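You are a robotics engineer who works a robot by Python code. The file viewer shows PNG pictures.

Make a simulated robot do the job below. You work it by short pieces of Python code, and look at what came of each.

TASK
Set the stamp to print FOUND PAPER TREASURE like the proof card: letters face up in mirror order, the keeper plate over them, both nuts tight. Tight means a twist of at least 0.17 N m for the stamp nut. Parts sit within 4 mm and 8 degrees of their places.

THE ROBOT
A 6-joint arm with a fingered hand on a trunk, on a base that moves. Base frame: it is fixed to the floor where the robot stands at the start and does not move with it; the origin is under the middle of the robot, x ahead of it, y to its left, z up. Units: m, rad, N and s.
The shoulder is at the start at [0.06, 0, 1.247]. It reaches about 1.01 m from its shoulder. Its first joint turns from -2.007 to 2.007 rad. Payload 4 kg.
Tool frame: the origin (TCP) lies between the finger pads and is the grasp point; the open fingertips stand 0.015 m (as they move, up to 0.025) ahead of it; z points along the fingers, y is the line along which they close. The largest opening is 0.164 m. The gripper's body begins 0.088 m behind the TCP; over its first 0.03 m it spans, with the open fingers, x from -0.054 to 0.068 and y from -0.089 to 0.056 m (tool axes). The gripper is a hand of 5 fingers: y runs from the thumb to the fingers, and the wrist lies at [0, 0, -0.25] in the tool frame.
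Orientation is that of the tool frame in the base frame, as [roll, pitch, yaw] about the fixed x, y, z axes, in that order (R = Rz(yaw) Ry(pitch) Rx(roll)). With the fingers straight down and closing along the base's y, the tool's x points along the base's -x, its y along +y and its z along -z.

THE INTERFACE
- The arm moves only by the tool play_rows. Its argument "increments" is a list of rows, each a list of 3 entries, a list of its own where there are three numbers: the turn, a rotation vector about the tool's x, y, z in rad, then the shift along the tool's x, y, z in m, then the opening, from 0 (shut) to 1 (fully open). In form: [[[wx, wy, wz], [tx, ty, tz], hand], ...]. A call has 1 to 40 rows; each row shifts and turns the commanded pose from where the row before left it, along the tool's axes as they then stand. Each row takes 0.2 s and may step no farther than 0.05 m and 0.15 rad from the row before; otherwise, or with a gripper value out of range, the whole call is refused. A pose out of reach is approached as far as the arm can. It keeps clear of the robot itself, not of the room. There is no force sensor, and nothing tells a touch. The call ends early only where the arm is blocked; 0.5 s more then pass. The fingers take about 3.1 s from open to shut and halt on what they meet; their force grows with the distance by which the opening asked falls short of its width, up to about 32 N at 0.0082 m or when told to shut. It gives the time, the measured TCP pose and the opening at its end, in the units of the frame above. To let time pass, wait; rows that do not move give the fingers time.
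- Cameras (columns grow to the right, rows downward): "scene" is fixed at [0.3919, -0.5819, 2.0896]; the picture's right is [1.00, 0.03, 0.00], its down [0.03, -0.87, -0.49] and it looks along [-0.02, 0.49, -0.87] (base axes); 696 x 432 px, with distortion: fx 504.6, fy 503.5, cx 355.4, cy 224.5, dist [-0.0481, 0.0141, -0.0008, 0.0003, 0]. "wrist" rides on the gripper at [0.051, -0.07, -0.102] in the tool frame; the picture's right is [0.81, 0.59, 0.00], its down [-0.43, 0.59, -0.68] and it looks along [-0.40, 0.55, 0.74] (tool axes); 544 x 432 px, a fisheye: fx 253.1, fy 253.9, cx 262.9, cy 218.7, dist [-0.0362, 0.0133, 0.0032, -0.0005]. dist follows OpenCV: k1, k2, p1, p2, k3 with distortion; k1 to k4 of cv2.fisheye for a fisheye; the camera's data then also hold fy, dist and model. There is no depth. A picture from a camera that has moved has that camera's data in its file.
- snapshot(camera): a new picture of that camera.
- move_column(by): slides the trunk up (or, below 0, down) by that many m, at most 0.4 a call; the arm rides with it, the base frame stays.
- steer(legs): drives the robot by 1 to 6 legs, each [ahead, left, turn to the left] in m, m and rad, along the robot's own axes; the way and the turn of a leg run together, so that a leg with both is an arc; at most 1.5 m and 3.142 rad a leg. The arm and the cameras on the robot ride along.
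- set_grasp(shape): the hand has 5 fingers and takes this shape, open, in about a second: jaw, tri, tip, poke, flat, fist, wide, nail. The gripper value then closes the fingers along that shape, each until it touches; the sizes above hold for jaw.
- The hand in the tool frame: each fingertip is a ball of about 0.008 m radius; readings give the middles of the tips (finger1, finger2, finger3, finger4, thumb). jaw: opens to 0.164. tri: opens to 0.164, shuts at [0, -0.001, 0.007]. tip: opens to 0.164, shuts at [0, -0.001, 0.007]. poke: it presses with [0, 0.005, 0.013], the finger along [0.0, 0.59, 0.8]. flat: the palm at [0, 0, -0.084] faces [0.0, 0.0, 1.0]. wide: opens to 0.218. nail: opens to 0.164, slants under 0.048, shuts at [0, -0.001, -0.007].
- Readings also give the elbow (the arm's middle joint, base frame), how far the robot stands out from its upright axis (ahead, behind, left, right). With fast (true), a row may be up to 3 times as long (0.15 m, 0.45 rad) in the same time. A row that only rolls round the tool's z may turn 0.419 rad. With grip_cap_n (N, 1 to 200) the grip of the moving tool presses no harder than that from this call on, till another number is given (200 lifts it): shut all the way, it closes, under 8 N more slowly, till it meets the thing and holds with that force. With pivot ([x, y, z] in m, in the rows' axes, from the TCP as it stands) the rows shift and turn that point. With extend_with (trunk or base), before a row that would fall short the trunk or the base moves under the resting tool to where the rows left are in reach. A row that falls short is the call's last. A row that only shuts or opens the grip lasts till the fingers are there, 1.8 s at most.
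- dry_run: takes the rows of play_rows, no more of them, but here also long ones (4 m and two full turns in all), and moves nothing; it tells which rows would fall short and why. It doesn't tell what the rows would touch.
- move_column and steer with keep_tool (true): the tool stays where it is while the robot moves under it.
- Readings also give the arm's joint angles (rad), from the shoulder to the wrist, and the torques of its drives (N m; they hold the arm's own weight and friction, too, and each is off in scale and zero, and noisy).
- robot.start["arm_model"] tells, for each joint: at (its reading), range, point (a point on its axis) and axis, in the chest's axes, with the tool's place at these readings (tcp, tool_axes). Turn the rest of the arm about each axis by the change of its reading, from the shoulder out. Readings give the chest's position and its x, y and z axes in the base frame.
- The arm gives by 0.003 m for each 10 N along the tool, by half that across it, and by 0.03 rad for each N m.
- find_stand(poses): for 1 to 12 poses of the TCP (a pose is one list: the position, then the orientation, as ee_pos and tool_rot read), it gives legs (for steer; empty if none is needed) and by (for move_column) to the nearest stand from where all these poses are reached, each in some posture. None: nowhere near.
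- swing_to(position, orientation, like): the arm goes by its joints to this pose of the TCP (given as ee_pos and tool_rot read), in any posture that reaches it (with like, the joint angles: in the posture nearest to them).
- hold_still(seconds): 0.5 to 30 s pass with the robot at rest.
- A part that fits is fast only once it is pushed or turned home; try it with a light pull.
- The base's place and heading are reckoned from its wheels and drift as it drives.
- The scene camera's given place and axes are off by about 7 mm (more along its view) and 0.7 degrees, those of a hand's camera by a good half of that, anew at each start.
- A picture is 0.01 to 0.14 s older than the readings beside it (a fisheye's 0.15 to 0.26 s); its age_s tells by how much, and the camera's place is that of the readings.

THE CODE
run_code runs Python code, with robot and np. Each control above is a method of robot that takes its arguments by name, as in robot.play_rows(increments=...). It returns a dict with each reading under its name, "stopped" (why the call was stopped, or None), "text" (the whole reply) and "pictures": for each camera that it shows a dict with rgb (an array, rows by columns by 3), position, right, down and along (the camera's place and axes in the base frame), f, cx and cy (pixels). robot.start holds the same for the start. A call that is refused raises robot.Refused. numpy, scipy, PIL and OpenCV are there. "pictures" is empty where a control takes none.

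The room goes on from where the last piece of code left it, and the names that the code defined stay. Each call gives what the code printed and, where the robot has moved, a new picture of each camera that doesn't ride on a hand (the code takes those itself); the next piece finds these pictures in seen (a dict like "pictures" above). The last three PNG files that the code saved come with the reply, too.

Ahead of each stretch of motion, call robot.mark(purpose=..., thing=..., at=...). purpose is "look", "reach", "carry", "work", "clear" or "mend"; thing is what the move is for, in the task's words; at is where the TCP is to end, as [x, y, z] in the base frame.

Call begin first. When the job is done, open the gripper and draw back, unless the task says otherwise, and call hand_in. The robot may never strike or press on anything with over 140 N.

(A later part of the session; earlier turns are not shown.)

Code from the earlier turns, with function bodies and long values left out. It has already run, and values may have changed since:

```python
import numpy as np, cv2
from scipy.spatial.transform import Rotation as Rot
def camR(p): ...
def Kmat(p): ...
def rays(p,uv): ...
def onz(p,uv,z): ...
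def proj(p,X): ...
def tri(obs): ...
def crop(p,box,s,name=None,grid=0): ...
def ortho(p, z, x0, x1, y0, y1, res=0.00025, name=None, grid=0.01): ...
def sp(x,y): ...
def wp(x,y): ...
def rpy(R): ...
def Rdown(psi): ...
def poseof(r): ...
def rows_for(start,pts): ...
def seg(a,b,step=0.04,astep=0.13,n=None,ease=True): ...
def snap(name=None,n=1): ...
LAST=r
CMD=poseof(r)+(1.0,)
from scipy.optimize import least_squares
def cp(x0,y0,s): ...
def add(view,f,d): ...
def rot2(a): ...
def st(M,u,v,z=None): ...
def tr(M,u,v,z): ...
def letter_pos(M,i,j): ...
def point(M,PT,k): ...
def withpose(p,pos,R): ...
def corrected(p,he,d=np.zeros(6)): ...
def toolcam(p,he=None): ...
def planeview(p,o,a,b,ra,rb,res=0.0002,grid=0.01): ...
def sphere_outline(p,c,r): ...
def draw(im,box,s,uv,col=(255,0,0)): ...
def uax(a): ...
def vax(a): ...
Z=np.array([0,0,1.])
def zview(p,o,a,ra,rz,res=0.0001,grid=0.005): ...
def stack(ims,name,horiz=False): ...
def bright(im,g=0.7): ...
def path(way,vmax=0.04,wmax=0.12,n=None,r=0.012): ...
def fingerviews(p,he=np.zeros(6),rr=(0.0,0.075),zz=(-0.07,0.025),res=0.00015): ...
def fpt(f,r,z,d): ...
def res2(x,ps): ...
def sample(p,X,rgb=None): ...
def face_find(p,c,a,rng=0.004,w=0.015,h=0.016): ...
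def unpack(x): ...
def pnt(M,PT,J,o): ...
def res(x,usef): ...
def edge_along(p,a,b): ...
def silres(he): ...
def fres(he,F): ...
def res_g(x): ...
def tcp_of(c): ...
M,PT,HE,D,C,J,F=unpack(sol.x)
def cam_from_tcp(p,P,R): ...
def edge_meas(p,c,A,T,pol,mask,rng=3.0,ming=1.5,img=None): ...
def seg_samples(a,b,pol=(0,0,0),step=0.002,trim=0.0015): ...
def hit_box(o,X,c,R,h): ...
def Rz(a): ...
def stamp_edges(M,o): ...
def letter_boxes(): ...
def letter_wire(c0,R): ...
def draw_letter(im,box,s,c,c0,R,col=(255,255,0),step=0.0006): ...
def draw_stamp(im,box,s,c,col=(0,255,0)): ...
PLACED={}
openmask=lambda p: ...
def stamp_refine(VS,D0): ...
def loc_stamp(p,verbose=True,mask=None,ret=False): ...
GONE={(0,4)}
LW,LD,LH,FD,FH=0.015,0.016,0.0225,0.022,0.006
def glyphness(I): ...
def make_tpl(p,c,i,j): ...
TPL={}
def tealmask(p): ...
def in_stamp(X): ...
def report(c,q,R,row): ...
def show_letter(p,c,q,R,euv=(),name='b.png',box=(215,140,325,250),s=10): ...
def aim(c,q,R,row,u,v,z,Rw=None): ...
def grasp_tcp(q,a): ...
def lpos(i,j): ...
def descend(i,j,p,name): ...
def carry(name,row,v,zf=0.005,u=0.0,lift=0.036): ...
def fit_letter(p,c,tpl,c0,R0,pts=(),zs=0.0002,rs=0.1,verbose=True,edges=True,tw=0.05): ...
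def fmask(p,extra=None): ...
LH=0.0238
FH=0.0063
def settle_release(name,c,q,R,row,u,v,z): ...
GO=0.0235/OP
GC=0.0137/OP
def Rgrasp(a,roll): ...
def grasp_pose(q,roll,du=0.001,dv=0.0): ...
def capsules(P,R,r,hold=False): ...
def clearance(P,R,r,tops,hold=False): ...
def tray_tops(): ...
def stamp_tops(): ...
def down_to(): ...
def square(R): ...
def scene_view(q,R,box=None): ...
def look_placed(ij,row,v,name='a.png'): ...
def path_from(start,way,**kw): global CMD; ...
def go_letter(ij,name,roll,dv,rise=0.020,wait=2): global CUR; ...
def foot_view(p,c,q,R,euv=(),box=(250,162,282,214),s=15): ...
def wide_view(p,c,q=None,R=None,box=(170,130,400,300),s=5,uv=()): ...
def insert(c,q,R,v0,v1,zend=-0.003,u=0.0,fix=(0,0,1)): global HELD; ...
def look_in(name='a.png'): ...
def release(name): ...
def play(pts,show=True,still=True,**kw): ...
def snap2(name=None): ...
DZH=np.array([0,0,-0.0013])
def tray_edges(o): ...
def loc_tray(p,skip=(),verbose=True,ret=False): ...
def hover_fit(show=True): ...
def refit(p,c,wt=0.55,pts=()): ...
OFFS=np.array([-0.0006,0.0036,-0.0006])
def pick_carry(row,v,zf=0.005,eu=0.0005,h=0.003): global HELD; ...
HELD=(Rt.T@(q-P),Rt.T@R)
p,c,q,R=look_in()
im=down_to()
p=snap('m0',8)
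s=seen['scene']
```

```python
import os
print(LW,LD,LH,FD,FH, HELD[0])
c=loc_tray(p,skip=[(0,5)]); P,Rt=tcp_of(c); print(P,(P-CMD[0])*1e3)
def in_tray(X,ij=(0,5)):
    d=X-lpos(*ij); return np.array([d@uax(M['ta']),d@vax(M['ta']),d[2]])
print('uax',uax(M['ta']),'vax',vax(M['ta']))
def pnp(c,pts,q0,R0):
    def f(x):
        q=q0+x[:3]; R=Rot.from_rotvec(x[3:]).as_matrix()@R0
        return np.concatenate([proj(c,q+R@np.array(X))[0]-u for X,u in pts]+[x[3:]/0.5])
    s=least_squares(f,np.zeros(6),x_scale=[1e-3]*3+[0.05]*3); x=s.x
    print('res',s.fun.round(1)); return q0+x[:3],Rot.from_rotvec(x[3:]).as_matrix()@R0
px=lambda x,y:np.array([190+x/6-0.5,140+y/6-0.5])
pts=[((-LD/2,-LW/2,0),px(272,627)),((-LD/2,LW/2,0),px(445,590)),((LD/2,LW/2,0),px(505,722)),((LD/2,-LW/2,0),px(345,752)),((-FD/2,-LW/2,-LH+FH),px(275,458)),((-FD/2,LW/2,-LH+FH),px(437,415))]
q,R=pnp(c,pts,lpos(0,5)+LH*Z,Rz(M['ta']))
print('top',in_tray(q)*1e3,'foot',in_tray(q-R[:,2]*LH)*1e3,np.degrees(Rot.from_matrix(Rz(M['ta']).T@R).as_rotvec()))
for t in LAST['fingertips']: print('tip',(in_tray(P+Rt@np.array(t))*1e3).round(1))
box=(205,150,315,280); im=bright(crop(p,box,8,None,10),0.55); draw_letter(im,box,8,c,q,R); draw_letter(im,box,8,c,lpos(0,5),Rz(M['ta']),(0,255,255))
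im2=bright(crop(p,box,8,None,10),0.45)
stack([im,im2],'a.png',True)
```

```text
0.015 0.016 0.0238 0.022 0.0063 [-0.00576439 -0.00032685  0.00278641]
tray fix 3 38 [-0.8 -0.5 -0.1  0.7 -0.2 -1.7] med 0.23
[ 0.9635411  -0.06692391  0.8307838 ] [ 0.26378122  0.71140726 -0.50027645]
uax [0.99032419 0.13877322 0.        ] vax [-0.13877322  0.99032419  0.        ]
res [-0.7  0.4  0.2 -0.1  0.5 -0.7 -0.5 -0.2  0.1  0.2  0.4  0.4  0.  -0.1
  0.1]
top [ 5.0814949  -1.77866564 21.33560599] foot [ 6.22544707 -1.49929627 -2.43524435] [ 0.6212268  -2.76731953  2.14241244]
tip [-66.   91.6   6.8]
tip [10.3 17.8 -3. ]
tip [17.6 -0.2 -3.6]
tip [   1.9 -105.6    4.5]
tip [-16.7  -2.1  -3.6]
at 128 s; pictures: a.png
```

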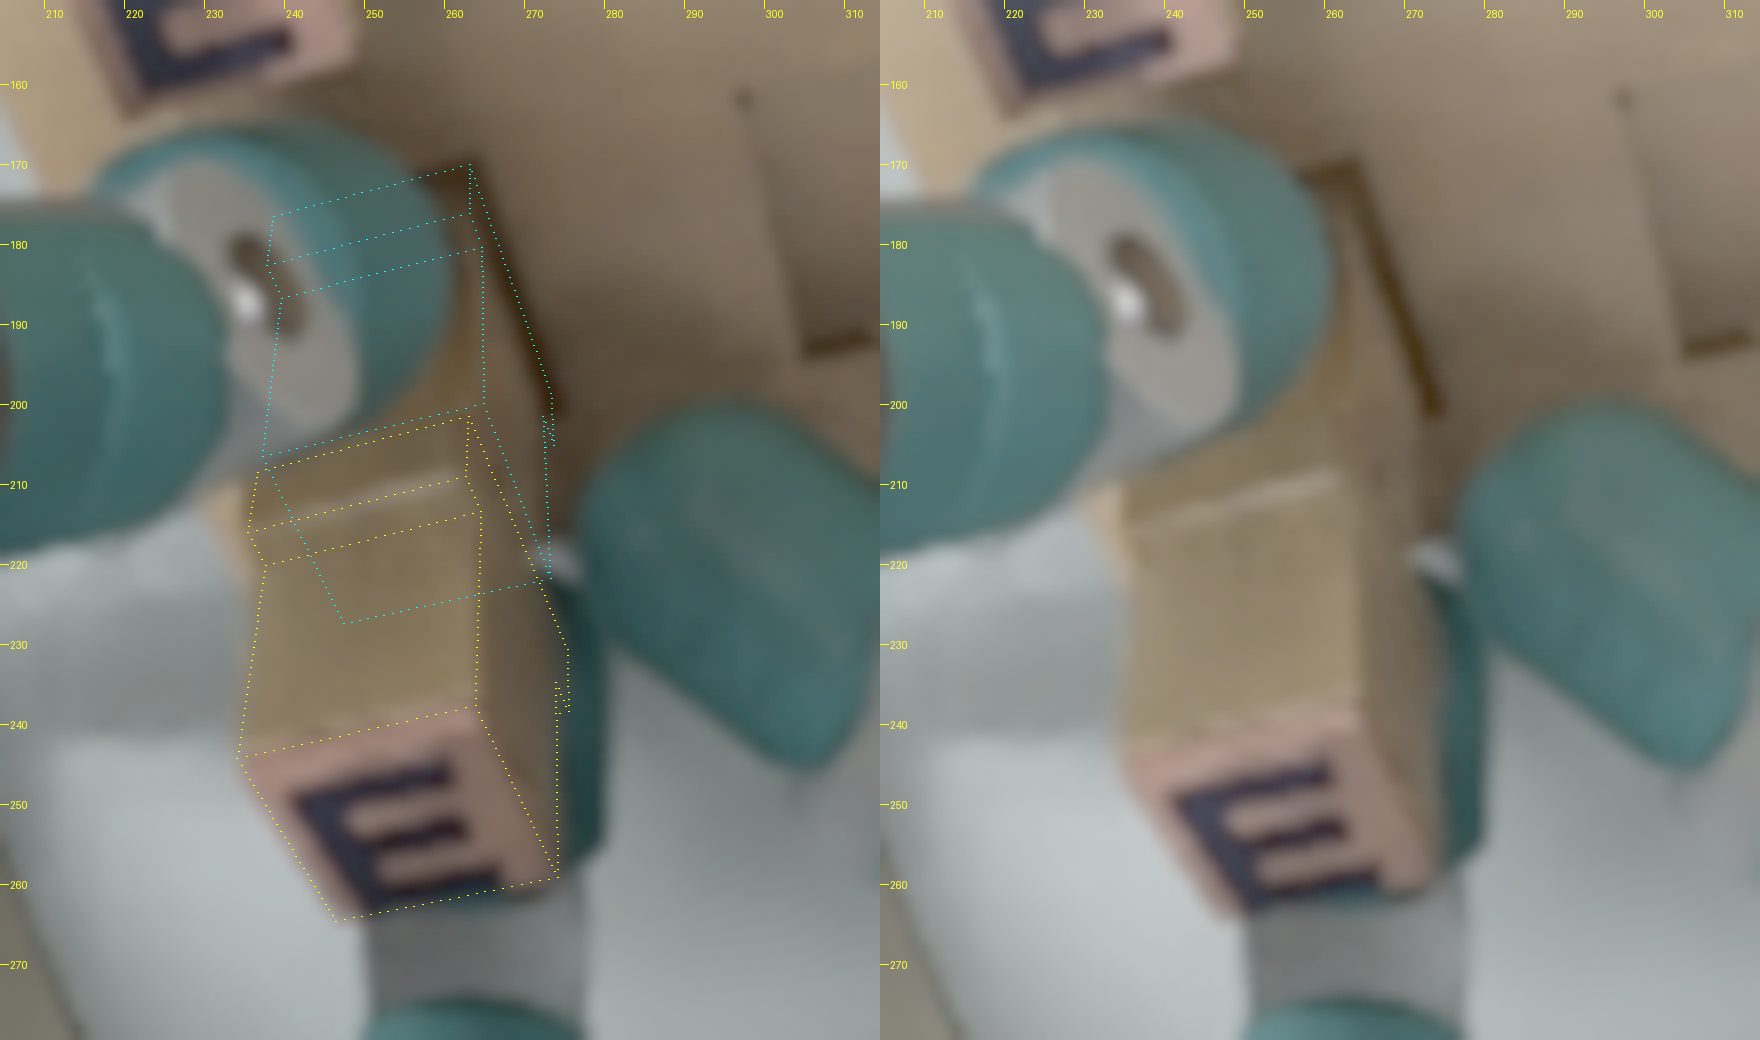

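```python
tops={k:v for k,v in tray_tops().items() if k!=(0,5)}
for rr in (0.0165,0.019,0.021): print(rr,clearance(P,Rt,rr,tops))
robot.mark(purpose='mend',thing='letter E',at=list(CMD[0]))
g=0.0295/0.164
r=play([(CMD[0],CMD[1],g)]*2,still=False); print(r['fingertips'],r['joint torques'])
p=snap('m1',8); c=loc_tray(p,skip=[(0,5)]); P,Rt=tcp_of(c)
for t in LAST['fingertips']: print('tip',(in_tray(P+Rt@np.array(t))*1e3).round(1))
box=(205,150,315,280); im=bright(crop(p,box,8,None,10),0.55); draw_letter(im,box,8,c,lpos(0,5)+LH*Z,Rz(M['ta'])); draw_letter(im,box,8,c,lpos(0,5),Rz(M['ta']),(0,255,255))
stack([im,bright(crop(p,box,8,None,10),0.45)],'a.png',True)
```

```text
0.0165 []
0.019 []
0.021 [('t', (1, 5), 2.9)]
t 129.3 pos [ 0.9638 -0.0683  0.8322] err mm [ 0.5 -0.7  0.9] rot err [ 0.0029  0.0008 -0.0006] open 0.0302
[[0.1113, -0.036, -0.0098], [0.0141, 0.0189, 0.0065], [-0.0127, 0.0181, 0.006], [-0.1107, -0.036, -0.0077], [0.0004, -0.0231, 0.0061]] [0.96, -23.82, -0.23, -8.04, 0.18, 0.08, -0.16]
tray fix 4 39 [-0.6  0.2 -0.3  0.7 -0.1 -0.8] med 0.19
tip [-69.3  98.3  12.2]
tip [14.1 24.2 -4. ]
tip [22.1 -1.4 -3.6]
tip [   2.6 -111.7    9.8]
tip [-21.2  -2.4  -3.8]
at 129 s; pictures: scene, a.png
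```

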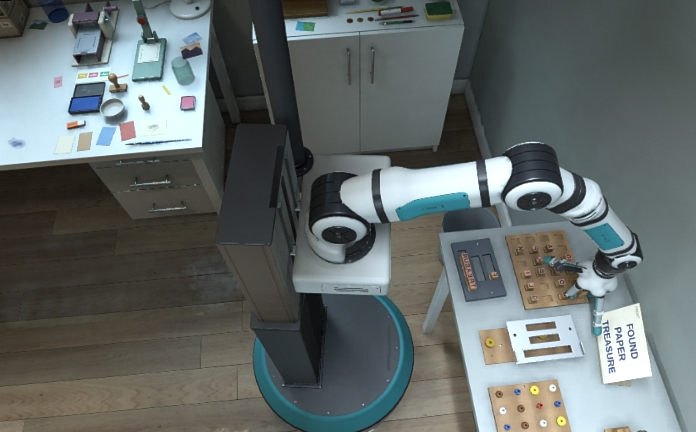

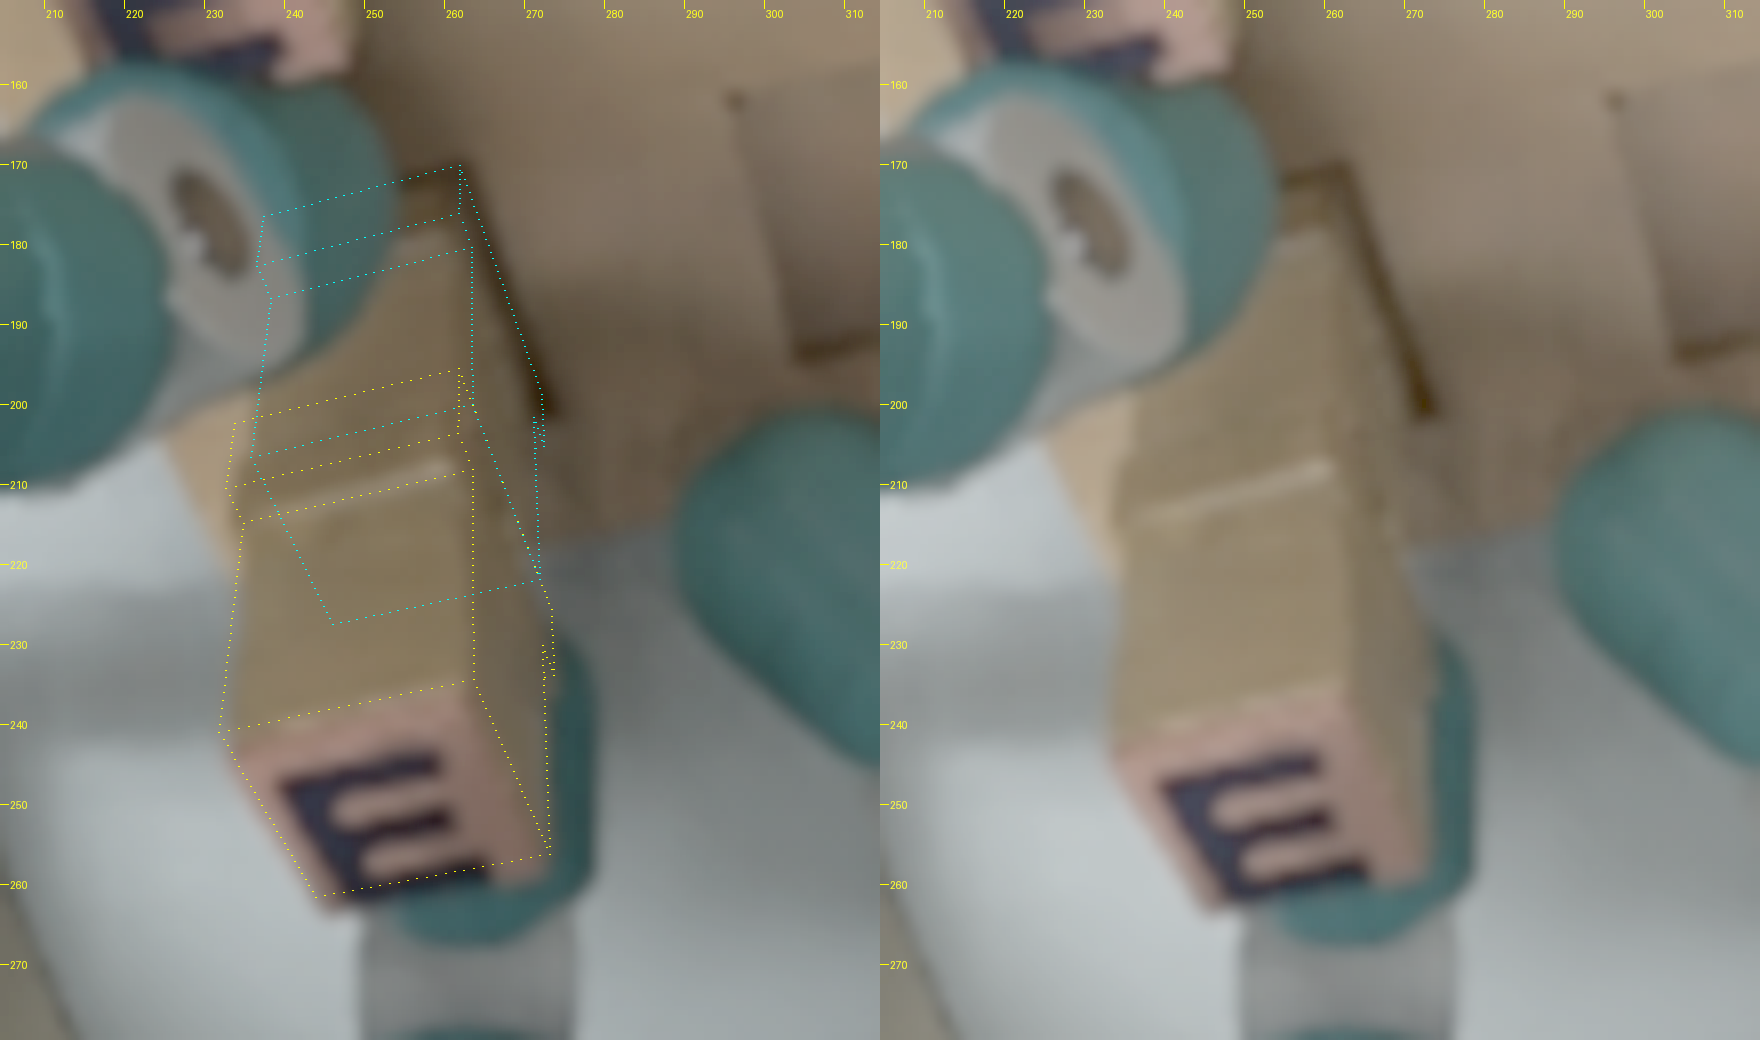

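```python
a=M['ta']; Pc,Rc=tcp_of(CUR['c']); pin=CUR['Y']-(CUR['e'][0]*uax(a)+CUR['e'][1]*vax(a)+CUR['e'][2]*Z); PIN=Rc.T@(pin-Pc); print('pinch in tool',PIN*1e3)
q,R,_=fit_letter(p,c,TPL[(1,0)],lpos(0,5)+LH*Z+0.0015*uax(a),Rz(a),edges=False,rs=0.02,zs=0.00005); print(in_tray(q)*1e3,np.degrees(Rot.from_matrix(Rz(a).T@R).as_rotvec()))
QE=q.copy()
dR=Rot.from_rotvec(-np.radians(7.5)*uax(a)).as_matrix()
goal=q-0.0005*uax(a)-0.0028*Z-0.0003*vax(a)
Pn=goal-dR@Rt@PIN; tgt=CMD[0]+(Pn-P); print('move',in_tray(lpos(0,5)+tgt-CMD[0])*1e3)
R1=dR@CMD[1]; print(Rot.from_matrix(R1).as_euler('xyz'))
```

```text
pinch in tool [-4.9 -1.6  6. ]
letter fit: edges 0 near 0 tex rms 0.082 cover 0.86
[ 2.18358596 -0.95003211 23.80252478] [-0.4148512  -0.67798619  0.22691162]
move [ 0.79464173 -0.08023299 23.91814317]
[-3.09875701  0.1237304   2.04428525]
at 129 s; pictures: none, as the robot has not moved
```

```python
robot.mark(purpose='mend',thing='letter E',at=list(tgt))
P0_,R0_=CMD[0].copy(),CMD[1].copy(); pin0=P0_+R0_@PIN; pin1=tgt+R1@PIN
pts=[]
for sz,sr,su in ((0.15,0,0.8),(0.42,0.1,1),(0.72,0.5,1),(0.93,0.9,1),(1,1,1)):
    Rk=Rot.from_rotvec(-np.radians(7.5)*sr*uax(a)).as_matrix()@R0_; d=pin1-pin0
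    pts.append((pin0+np.r_[d[:2]*su,d[2]*sz]-Rk@PIN,Rk,g))
r=play(pts); print(r['fingertips'])
p=snap('m2',8); c=loc_tray(p,skip=[(0,5)]); P,Rt=tcp_of(c)
q,R,_=fit_letter(p,c,TPL[(1,0)],QE,Rz(a),edges=False,rs=0.02,zs=0.00005); print(in_tray(q)*1e3,np.degrees(Rot.from_matrix(Rz(a).T@R).as_rotvec()))
d=q-(P+Rt@PIN); e=np.array([d@uax(a),d@vax(a),d[2]]); print('letter from pinch',e*1e3)
for t in LAST['fingertips']: print('tip',(in_tray(P+Rt@np.array(t))*1e3).round(1))
box=(205,130,315,250); im=bright(crop(p,box,8,None,10),0.55); draw_letter(im,box,8,c,q,R); draw_letter(im,box,8,c,lpos(0,5),Rz(M['ta']),(0,255,255))
stack([im,crop(p,(0,0,544,432),2)],'a.png',True)
```

```text
t 130.6 pos [ 0.964  -0.0658  0.8548] err mm [-0.1  1.8 -0.4] rot err [-0.0019  0.001  -0.0005] open 0.0302
[[0.1113, -0.036, -0.0098], [0.0141, 0.0189, 0.0065], [-0.0141, 0.0179, 0.0058], [-0.113, -0.0375, -0.0112], [0.0004, -0.0231, 0.0061]]
tray fix 5 42 [ 0.3  0.2 -0.5  6.5 -0.3 -3.4] med 0.3
letter fit: edges 0 near 0 tex rms 0.05 cover 0.91
[ 2.0031042  -0.96694771 23.80446315] [-0.49494297 -0.54534961  0.56563907]
letter from pinch [ 1.54149645 -1.60576837  3.69682761]
tip [-69.4 100.8  23.7]
tip [13.8 25.  16.5]
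tip [21.9 -1.8 20.6]
tip [   1.2 -110.3   51.3]
tip [-21.6  -1.2  20.3]
at 131 s; pictures: scene, a.png
```

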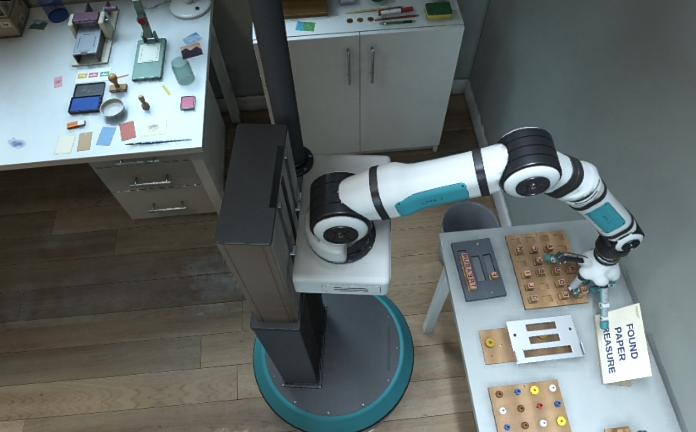

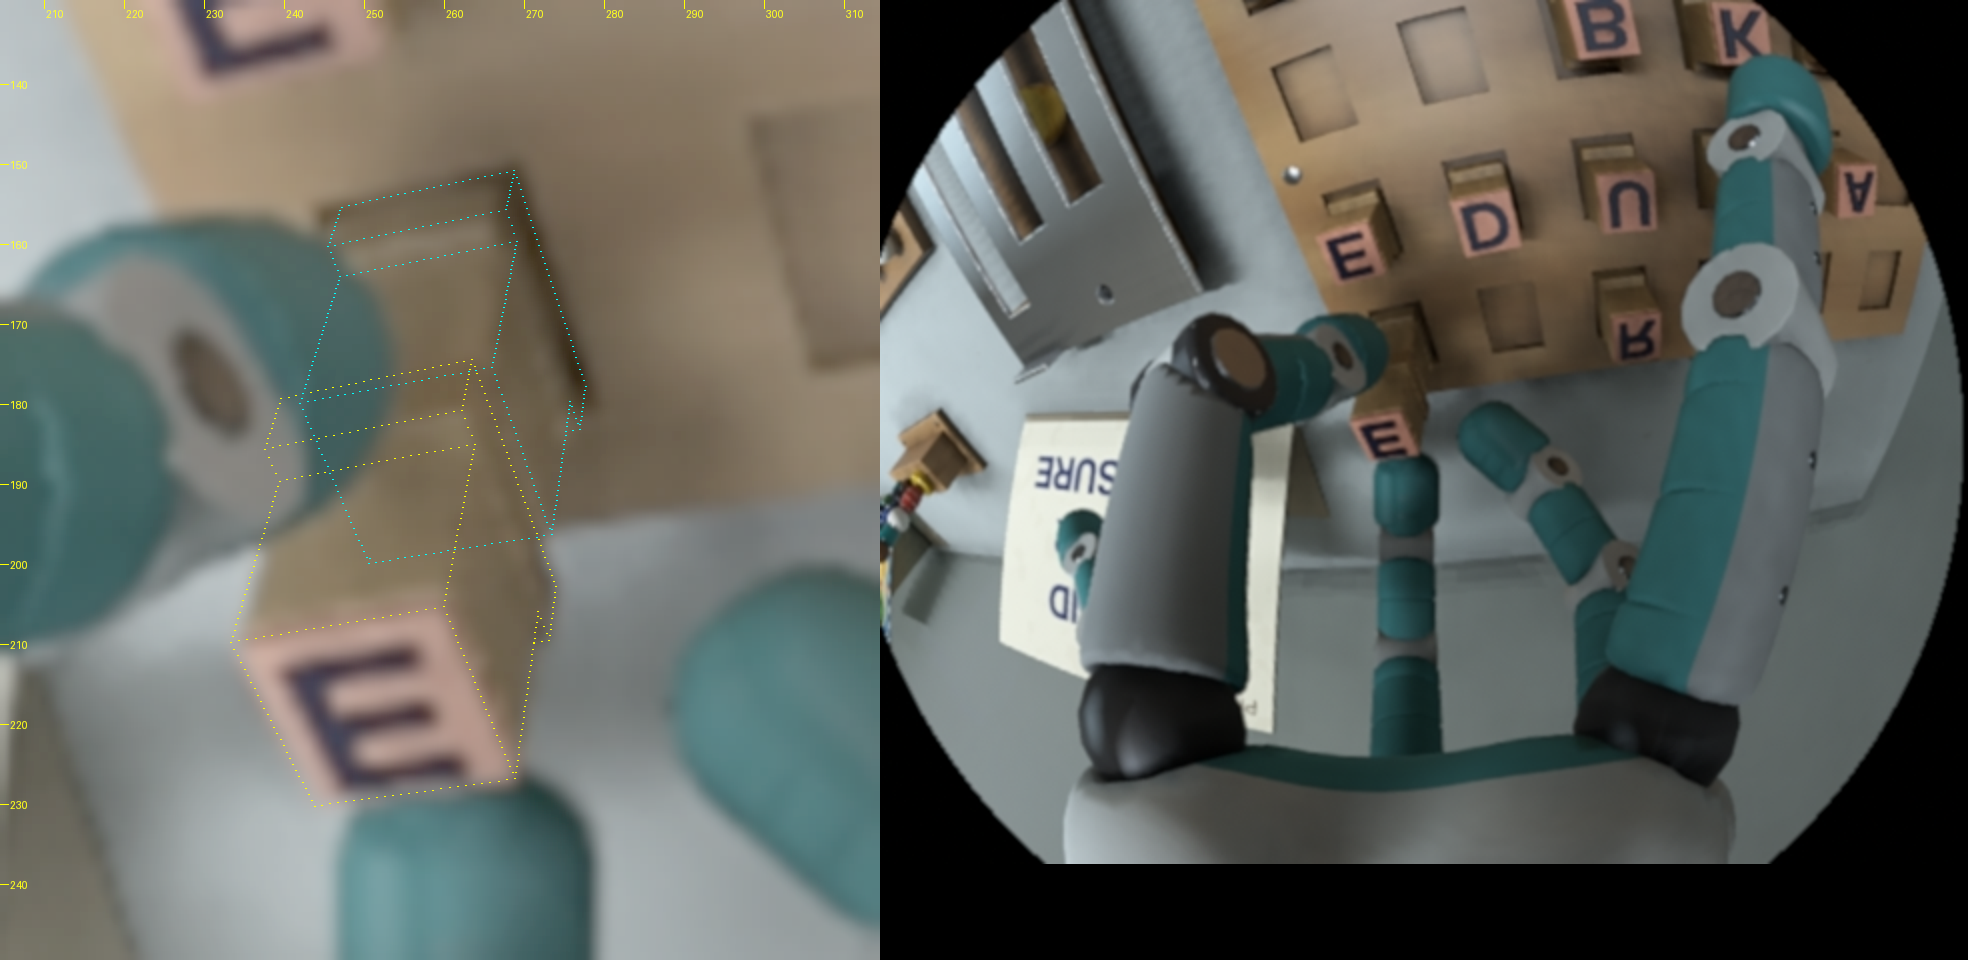

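```python
def pick_carry(row,v,zf=0.005,eu=0.0005,h=0.003,lift=0.038,force_pre=False):
    global HELD
    e=CUR['e']; c=CUR['c']; P,Rt=tcp_of(c); a=M['ta']
    sh=np.clip(e[0]-eu,-0.0025,0.0015)*uax(a)+np.clip(e[1]+0.0001,-0.002,0.005)*vax(a)+(np.clip(e[2]-h,-0.003,0.003) if abs(e[2]-h)>0.0008 else 0)*Z
    robot.mark(purpose='mend' if force_pre else 'reach',thing='letter '+CUR['name'],at=list(CMD[0]+sh))
    top=CUR['Y']-sh+(0.0023-(e[0]-sh@uax(a)))*uax(a)
    HELD=(Rt.T@(top-P)+DZH,Rt.T@Rz(a)); CUR.update(row=row,v=v)
    pre=[(CMD[0]+sh*0.8,CMD[1],GO if force_pre else CMD[2])] if np.linalg.norm(sh)>0.003 or force_pre else []
    r=play(pre+[(CMD[0]+sh,CMD[1],GC)]*3,show=False,still=False); print('grip',r['t'],r['opening'],r['fingertips'])
    GONE.add(CUR['ij'])
    Rp=Rz(M['sa'])@HELD[1].T@(Rt.T@CMD[1]); tgt=st(M,(1-row)*M['sp']+0.0005,v,M['sz']+zf+LH)-Rp@HELD[0]-OFFS
    up=CMD[0]+[0,0,lift]; over=np.r_[tgt[:2],up[2]-0.003]+0.005*vax(M['sa'])
    robot.mark(purpose='mend' if force_pre else 'carry',thing='letter '+CUR['name'],at=list(tgt))
    pre=[(CMD[0]+[0,0,z],CMD[1],GC) for z in (0.005,0.017,0.030) if z<lift-0.004]
    s1=path_from(pre[-1],[(up,CMD[1],GC),(over,Rp,GC)],vmax=0.04,r=0.006)
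    s2=[(over*(1-s)+tgt*s+0.002*vax(M['sa'])*np.sin(np.pi*s),Rp,GC) for s in (0.25,0.62,0.9,1.0)]
    r=play(pre+s1+s2); print(r['fingertips'],r['joint torques'])
CUR.update(ij=(1,0),name='E',p=p,c=c,Y=q.copy(),e=e.copy())
print(sorted(GONE)); del PLACED[(2,7)]
pick_carry(2,0.0545,lift=0.015,force_pre=True); p,c,q,R=hover_fit()
```

```text
[(0, 0), (0, 1), (0, 4), (1, 0), (2, 0), (2, 4), (2, 5), (3, 0), (3, 2)]
grip 132.1 0.0189 [[0.1071, -0.0334, -0.0046], [0.0057, 0.007, 0.0028], [-0.0091, 0.0116, 0.0052], [-0.1059, -0.0336, -0.0051], [0.0007, -0.0123, 0.0045]]
t 136.2 pos [0.6548 0.051  0.8393] err mm [ 0.9  1.2 -0.7] rot err [-0.0001 -0.0003 -0.0059] open 0.0177
[[0.1003, -0.0327, 0.0005], [0.0049, 0.0082, 0.0042], [-0.0091, 0.0116, 0.0052], [-0.089, -0.0285, 0.0047], [0.0007, -0.0123, 0.0045]] [1.81, -15.67, -0.19, -2.93, 0.18, 0.29, -0.12]
stamp fix 69 [-2.9  1.4 -0.8  0.   0.   0. ] med px 0.2
actual-cmd [-1.9  4.8 -0.7] expected top in tool [-6.2  0.4  1. ] open 0.0177
letter fit: edges 20 near 6 tex rms 0.07 cover 0.7
top in tool [-6.2 -0.2  1.1] | tilt about u,v, yaw (deg) [-1.6 -0.6 -6.7] | foot u,v,z [-0.87 55.03  4.92]
top.n 2.49 -> thumb says dz -0.20
letter fit: edges 20 near 6 tex rms 0.073 cover 0.7
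top in tool [-6.1 -0.3  1. ] | tilt about u,v, yaw (deg) [-1.7 -0.7 -7. ] | foot u,v,z [-0.94 55.03  5.02]
at 136 s; pictures: scene, a.png
```

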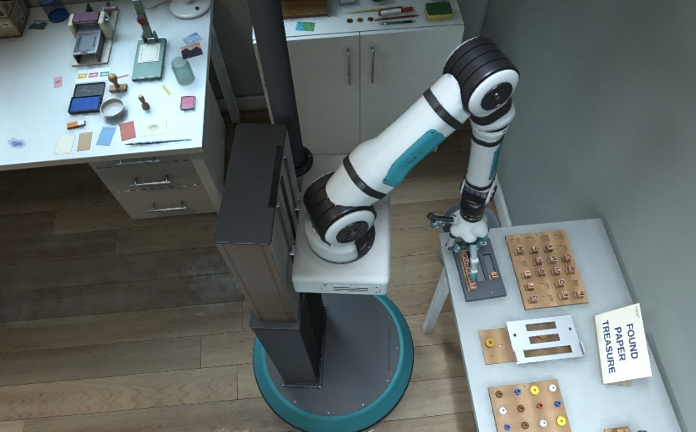

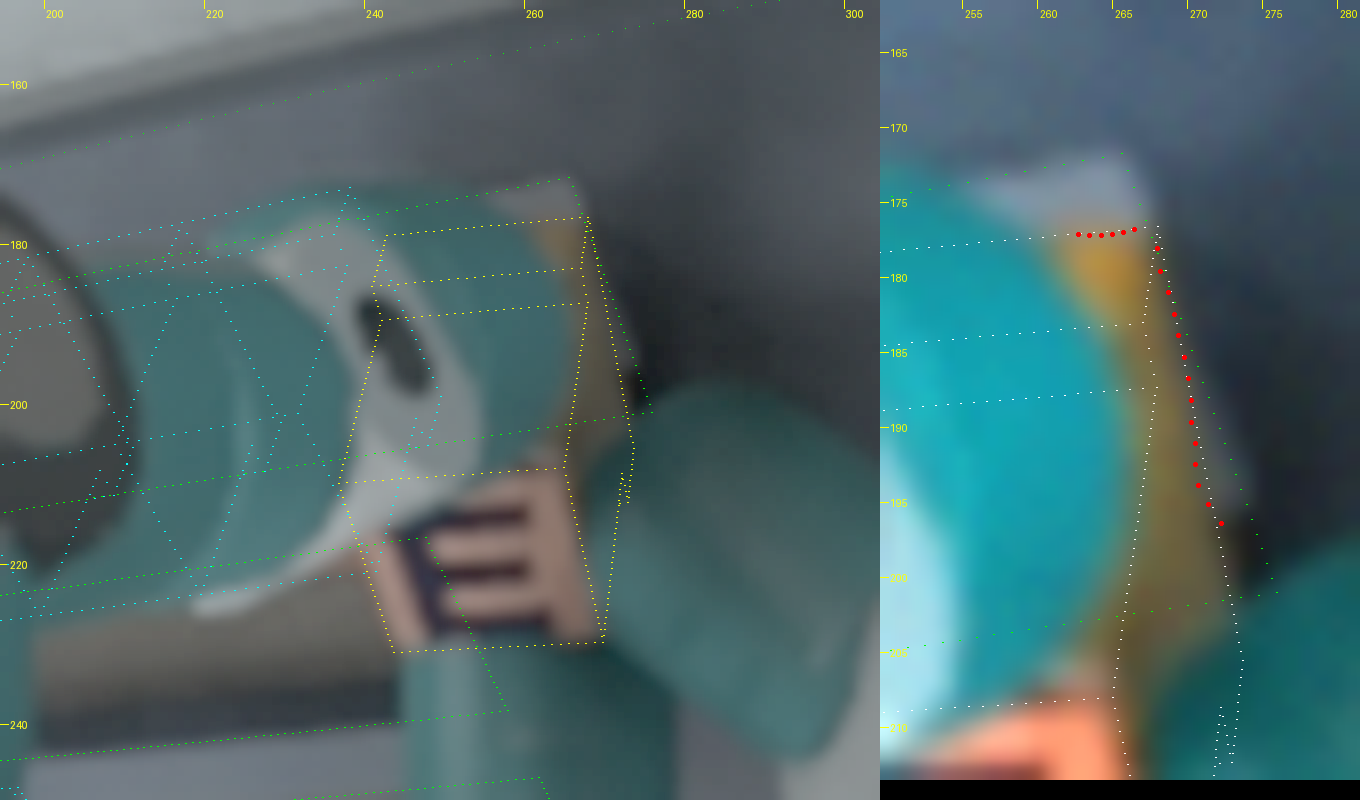

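```python
r=insert(c,q,R,0.0526,0.0526,u=0.0004,zend=-0.003); p,c,q,R=look_in()
```

```text
t 137.7 pos [0.6552 0.0481 0.8339] err mm [0.3 0.8 1.9] rot err [-0.0007  0.0004 -0.007 ] open 0.0189
[1.51, -14.56, -0.04, -3.64, 0.08, -0.09, -0.2]
stamp fix 69 [-1.4  0.3 -1.4  0.   0.   0. ] med px 0.22
actual-cmd [-1.4  3.4  1.8]
if rigid: top in tool [-6.1 -0.3  1. ] | tilt about u,v, yaw (deg) [-1.8 -0.8  0.1] | foot u,v,z [ 0.7  51.1  -0.48]
letter fit: edges 0 near 0 tex rms 0.075 cover 0.76
seen:     top in tool [-6.6 -1.3  1. ] | tilt about u,v, yaw (deg) [-1.7 -2.3  0.4] | foot u,v,z [ 0.55 50.25 -0.43]
at 138 s; pictures: scene, a.png
```

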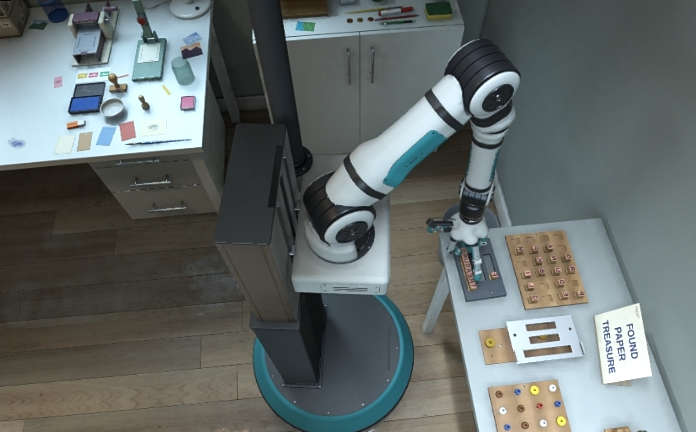

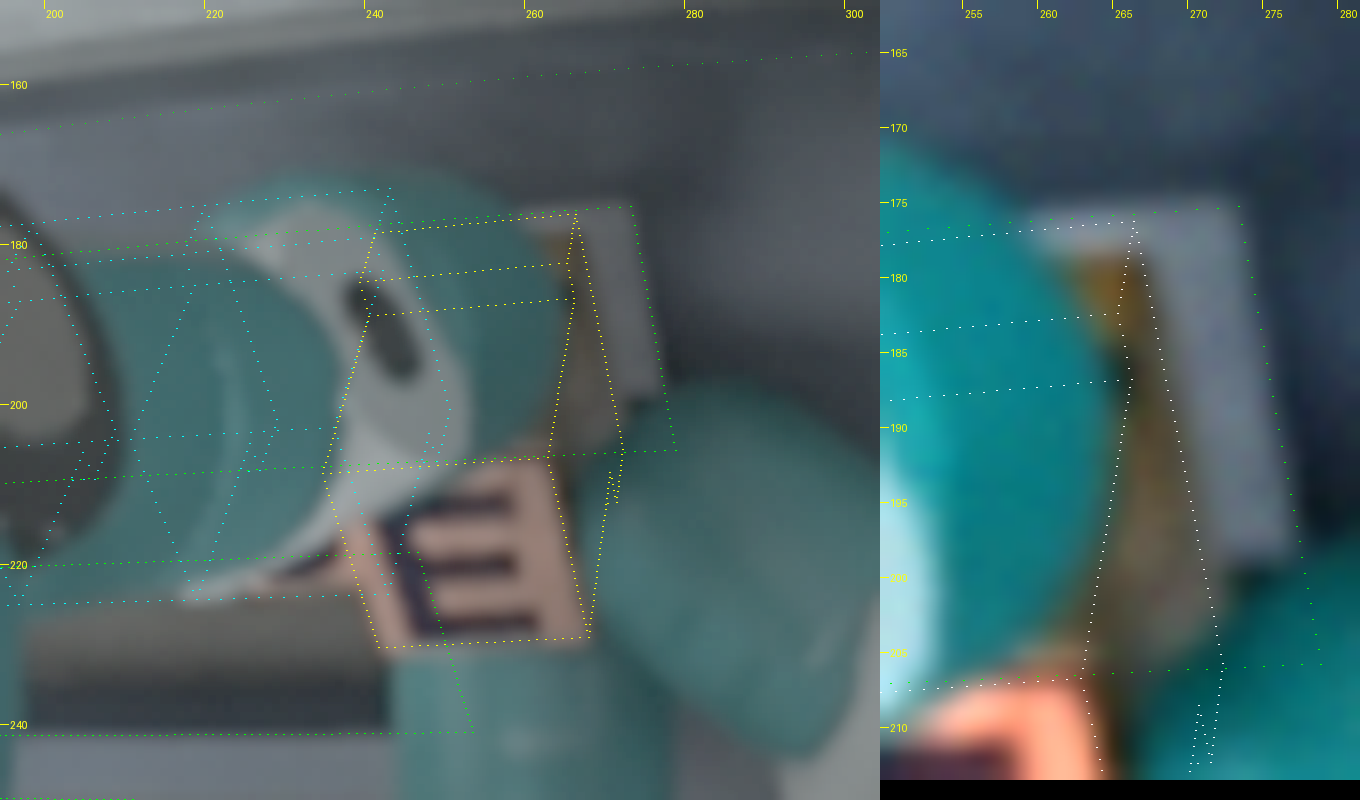

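```python
p=snap(None,10); c=loc_stamp(p); P,Rt=tcp_of(c); print(LAST['fingertips'])
for dz in (-0.001,0,0.001):
    q0=P+Rt@HELD[0]; ray=(q0-c['position'])/(c['position'][2]-q0[2])
    q,R,euv=fit_letter(p,c,TPL[(1,0)],q0-dz*ray,Rt@HELD[1],zs=0.00005,pts=[((-FD/2,LW/2,-LH),np.array([267.7,178.2]))]); report(c,q,R,2)
    print('far edge',(in_stamp(q+R@np.array([FD/2,0,-LH]))-[-M['sp'],0,0])*1e3,'near edge',(in_stamp(q+R@np.array([-FD/2,0,-LH]))-[-M['sp'],0,0])*1e3)
    if dz==0: stack([wide_view(p,c,q,R,(195,150,305,250),8),foot_view(p,c,q,R,euv)],'a.png',True); keep=(q,R)
q,R=keep
```

```text
stamp fix 71 [-1.4  0.3 -1.4  0.   0.   0. ] med px 0.2
[[0.1003, -0.0327, 0.0005], [0.0049, 0.0082, 0.0042], [-0.0092, 0.011, 0.0037], [-0.089, -0.0285, 0.0047], [0.0007, -0.0138, 0.0035]]
letter fit: edges 21 near 6 tex rms 0.058 cover 0.72
top in tool [-7.3 -0.6  2.1] | tilt about u,v, yaw (deg) [-0.3 -6.2  1.2] | foot u,v,z [ 3.19 50.42 -1.35]
far edge [14.12676824 50.64467778 -0.16676896] near edge [-7.74038452 50.19135913 -2.53787264]
letter fit: edges 20 near 6 tex rms 0.059 cover 0.72
top in tool [-6.6 -1.3  1.1] | tilt about u,v, yaw (deg) [-0.7 -6.9  1.1] | foot u,v,z [ 2.52 50.63 -0.32]
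far edge [13.43489673 50.84896907  0.98888772] near edge [-8.40390623 50.41560062 -1.63387362]
letter fit: edges 20 near 6 tex rms 0.072 cover 0.7
top in tool [-6. -2.  0.] | tilt about u,v, yaw (deg) [-1.  -7.6  1.3] | foot u,v,z [ 1.89 50.9   0.72]
far edge [12.7851197  51.16374635  2.17490805] near edge [-9.01458292 50.64381663 -0.74102043]
at 138 s; pictures: a.png
```

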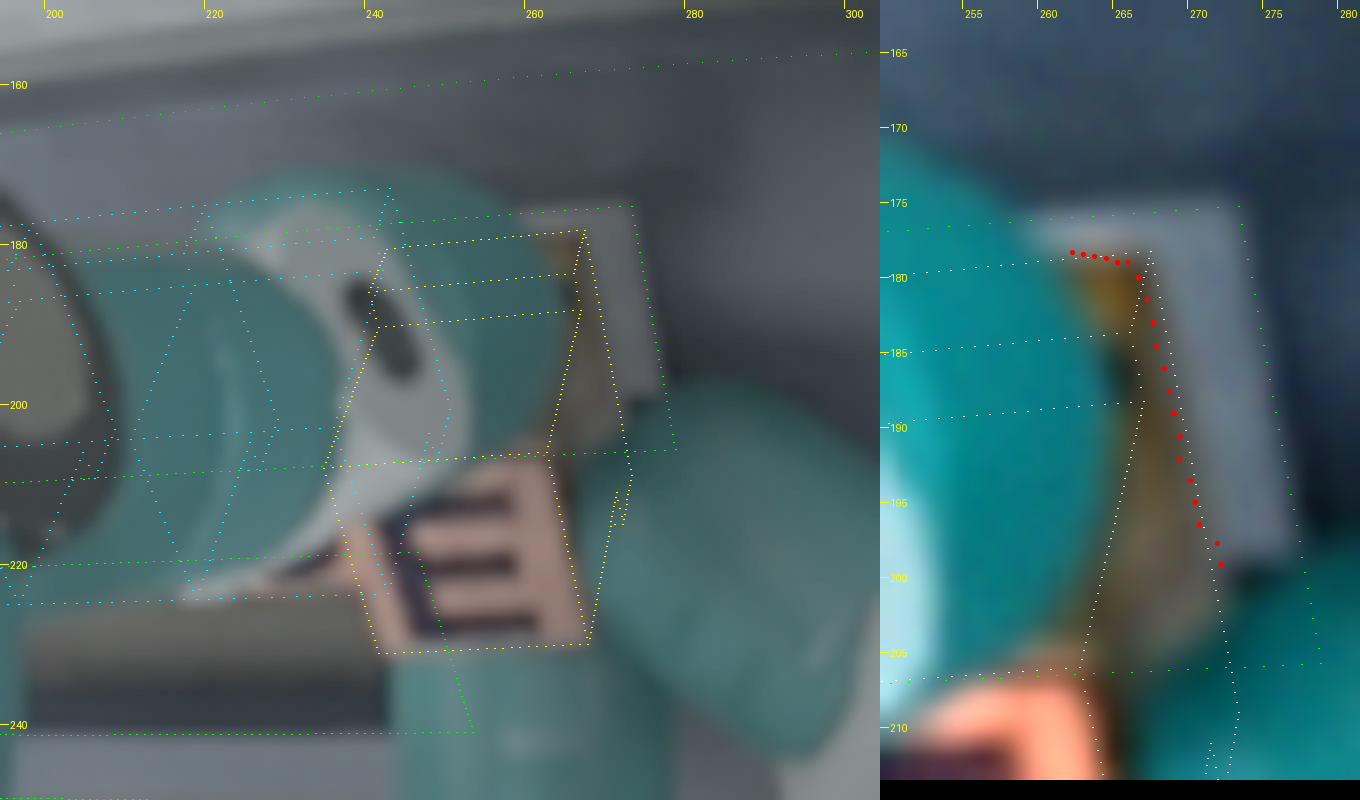

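```python
sa=M['sa']; robot.mark(purpose='mend',thing='letter E',at=list(CMD[0]-0.0025*uax(sa)))
b=CMD[0].copy()
r=play([(b+0.003*Z-0.0005*uax(sa)+0.0005*vax(sa),CMD[1],CMD[2]),(b+0.0035*Z-0.002*uax(sa)+0.0015*vax(sa),CMD[1],CMD[2])]); print(r['joint torques'],r['fingertips'])
P1,R1=tcp_of(c); HELD=(R1.T@(q-P1),R1.T@R)
p=snap(None,10); c=loc_stamp(p); P,Rt=tcp_of(c); print('actual-cmd',(P-CMD[0])*1e3)
q,R,euv=fit_letter(p,c,TPL[(1,0)],P+Rt@HELD[0],Rt@HELD[1],zs=0.00005); report(c,q,R,2)
print('far edge',(in_stamp(q+R@np.array([FD/2,0,-LH]))-[-M['sp'],0,0])*1e3,'near edge',(in_stamp(q+R@np.array([-FD/2,0,-LH]))-[-M['sp'],0,0])*1e3)
stack([wide_view(p,c,q,R,(195,150,305,250),8),foot_view(p,c,q,R,euv)],'a.png',True)
```

```text
t 138.8 pos [0.6534 0.0498 0.8355] err mm [0.7 1.4 0. ] rot err [ 0.0007  0.0002 -0.0039] open 0.0184
[0.87, -15.38, -0.2, -2.36, 0.26, 0.3, -0.19] [[0.1003, -0.0327, 0.0005], [0.0049, 0.0082, 0.0042], [-0.0087, 0.0129, 0.0037], [-0.089, -0.0285, 0.0047], [0.0006, -0.0132, 0.0038]]
stamp fix 85 [-1.6 -1.  -0.9 -0.   0.1  0. ] med px 0.21
actual-cmd [-1.51256797  3.71607004 -0.36612726]
letter fit: edges 24 near 6 tex rms 0.061 cover 0.71
top in tool [-6.2 -0.4  1. ] | tilt about u,v, yaw (deg) [-2.8 -2.   2.7] | foot u,v,z [-1.01 52.36  0.84]
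far edge [ 9.97340858 52.88372338  1.20207524] near edge [-11.99002395  51.84462782   0.47549984]
at 139 s; pictures: scene, a.png
```

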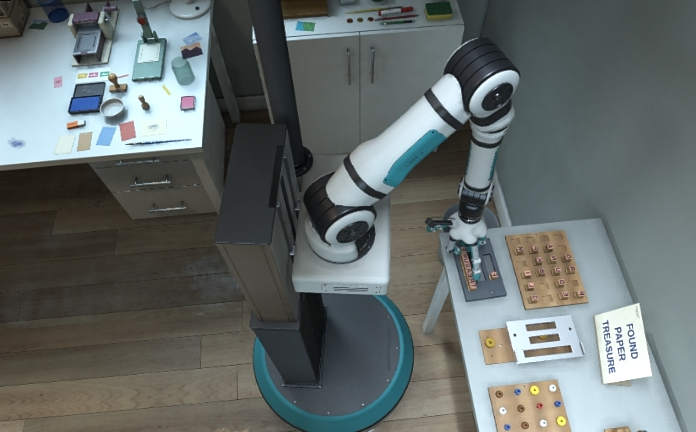

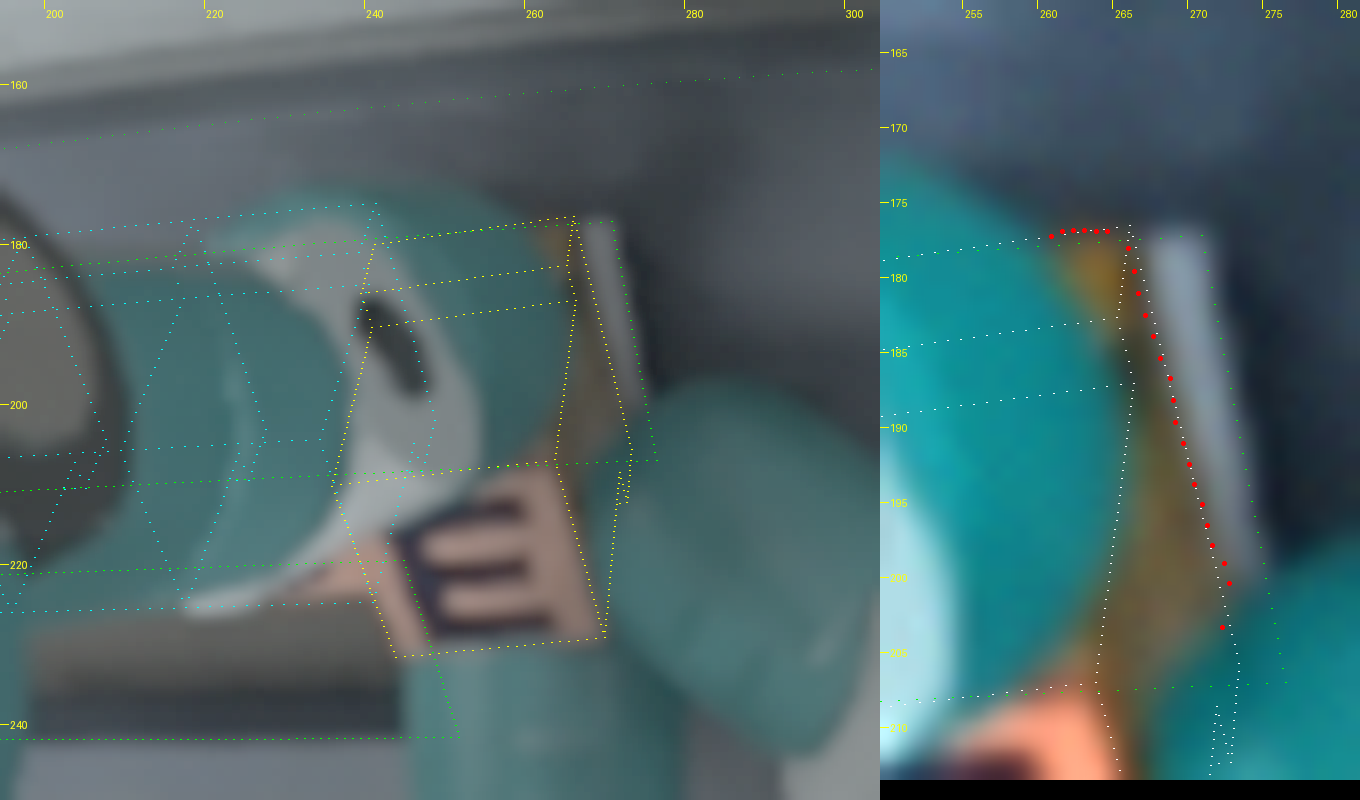

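```python
Rw=Rot.from_rotvec([0,0,-np.radians(1.5)]).as_matrix()@R
W=[aim(c,q,R,2,-0.0001,0.0524,z,Rw)+(CMD[2],) for z in (0.0006,-0.0012,-0.003)]
robot.mark(purpose='mend',thing='letter E',at=list(W[-1][0])); P1,R1=tcp_of(c); HELD=(R1.T@(q-P1),R1.T@R)
r=play(W); print(r['joint torques'],r['fingertips']); p,c,q,R=look_in()
```

```text
t 140.1 pos [0.6547 0.0502 0.8319] err mm [1.  1.5 0.3] rot err [-0.0027  0.0015  0.0009] open 0.0185
[0.98, -16.63, 0.14, -3.49, 0.06, -0.04, -0.22] [[0.1003, -0.0327, 0.0005], [0.0063, 0.0076, 0.0036], [-0.0071, 0.0117, 0.0052], [-0.089, -0.0285, 0.0047], [0.0001, -0.0119, 0.0044]]
stamp fix 81 [-1.6  0.6 -0.2 -0.   0.  -0. ] med px 0.16
actual-cmd [-0.9  2.9  0.1]
if rigid: top in tool [-6.2 -0.4  1. ] | tilt about u,v, yaw (deg) [-3.  -1.8  1.6] | foot u,v,z [ 0.32 51.45 -2.53]
letter fit: edges 0 near 0 tex rms 0.065 cover 0.71
seen:     top in tool [-6.2  0.1  1. ] | tilt about u,v, yaw (deg) [-2.4 -0.5  1.9] | foot u,v,z [ 0.28 51.97 -2.59]
at 140 s; pictures: scene, a.png
```

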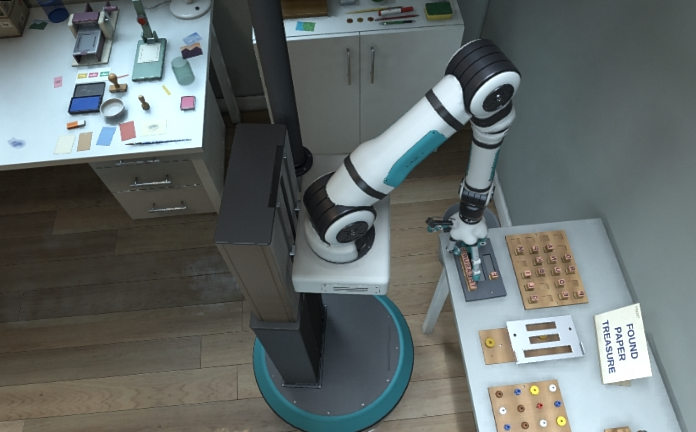

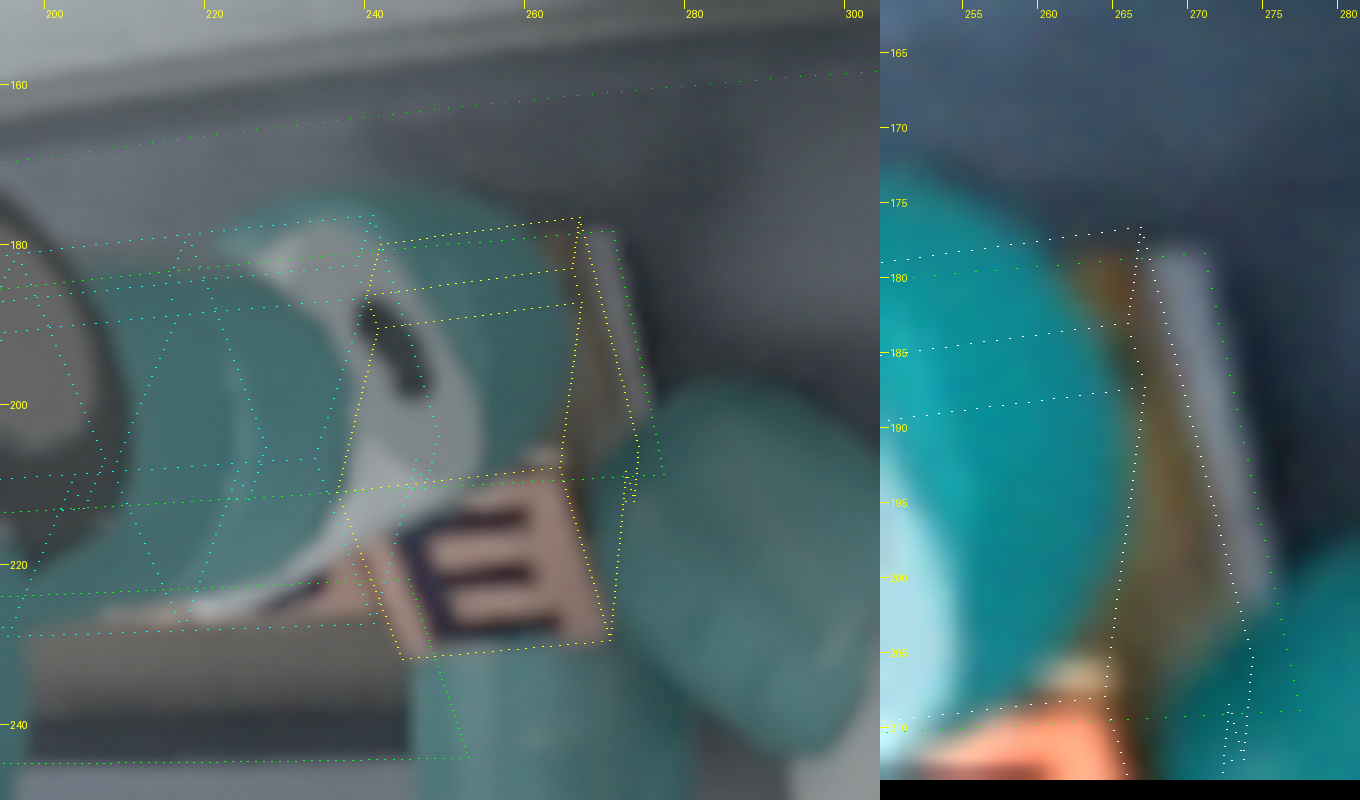

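```python
def release(name,w=0.0235,du=0.0,dz=0.0,dv=0.0):
    sa=M['sa']; t=CMD[0]+du*uax(sa)+dv*vax(sa)+dz*Z
    robot.mark(purpose='clear',thing='letter '+name,at=list(t))
    r=play([(t,CMD[1],w/0.164)]*2,show=False,still=False); print('open',r['opening'],r['fingertips']); return r
def free_check(row,v,name='a.png'):
    p=snap(None,6); c=loc_stamp(p); P,Rt=tcp_of(c)
    q0=st(M,(1-row)*M['sp'],v,M['sz']+LH-M['sd'])
    q,R,euv=fit_letter(p,c,TPL[CUR['ij']],q0,Rz(M['sa']),edges=False,rs=0.01,zs=0.00005); ft,w=report(c,q,R,row)
    for n,t in zip(('f1','f2','f3','f4','th'),LAST['fingertips']): print(n,((in_stamp(P+Rt@np.array(t))-[(1-row)*M['sp'],ft[1],LH-M['sd']])*1e3).round(1),end=' ')
    print(); stack([wide_view(p,c,q,R,(195,150,305,250),8),foot_view(p,c,q,R)],name,True); return p,c,q,R,ft
r=release('E',0.028); p,c,q,R,ft=free_check(2,0.052)
```

```text
open 0.028 [[0.11, -0.0356, -0.0091], [0.0133, 0.0182, 0.0057], [-0.0116, 0.0178, 0.0069], [-0.1122, -0.0359, -0.0098], [-0.0008, -0.0218, 0.0056]]
stamp fix 72 [-0.4  1.  -0.6  0.1  0.  -0. ] med px 0.17
letter fit: edges 0 near 0 tex rms 0.067 cover 0.94
top in tool [-5.8 -2.3  3.6] | tilt about u,v, yaw (deg) [-0.1  0.1  0.5] | foot u,v,z [-1.83 52.51 -5.55]
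f1 [-80.5  92.1  -0.3] f2 [ 8.9 25.5 -5.4] f3 [18.9  2.7 -3.5] f4 [  12.  -107.9   28.1] th [-21.6  -3.8  -1.7]
at 142 s; pictures: scene, a.png
```

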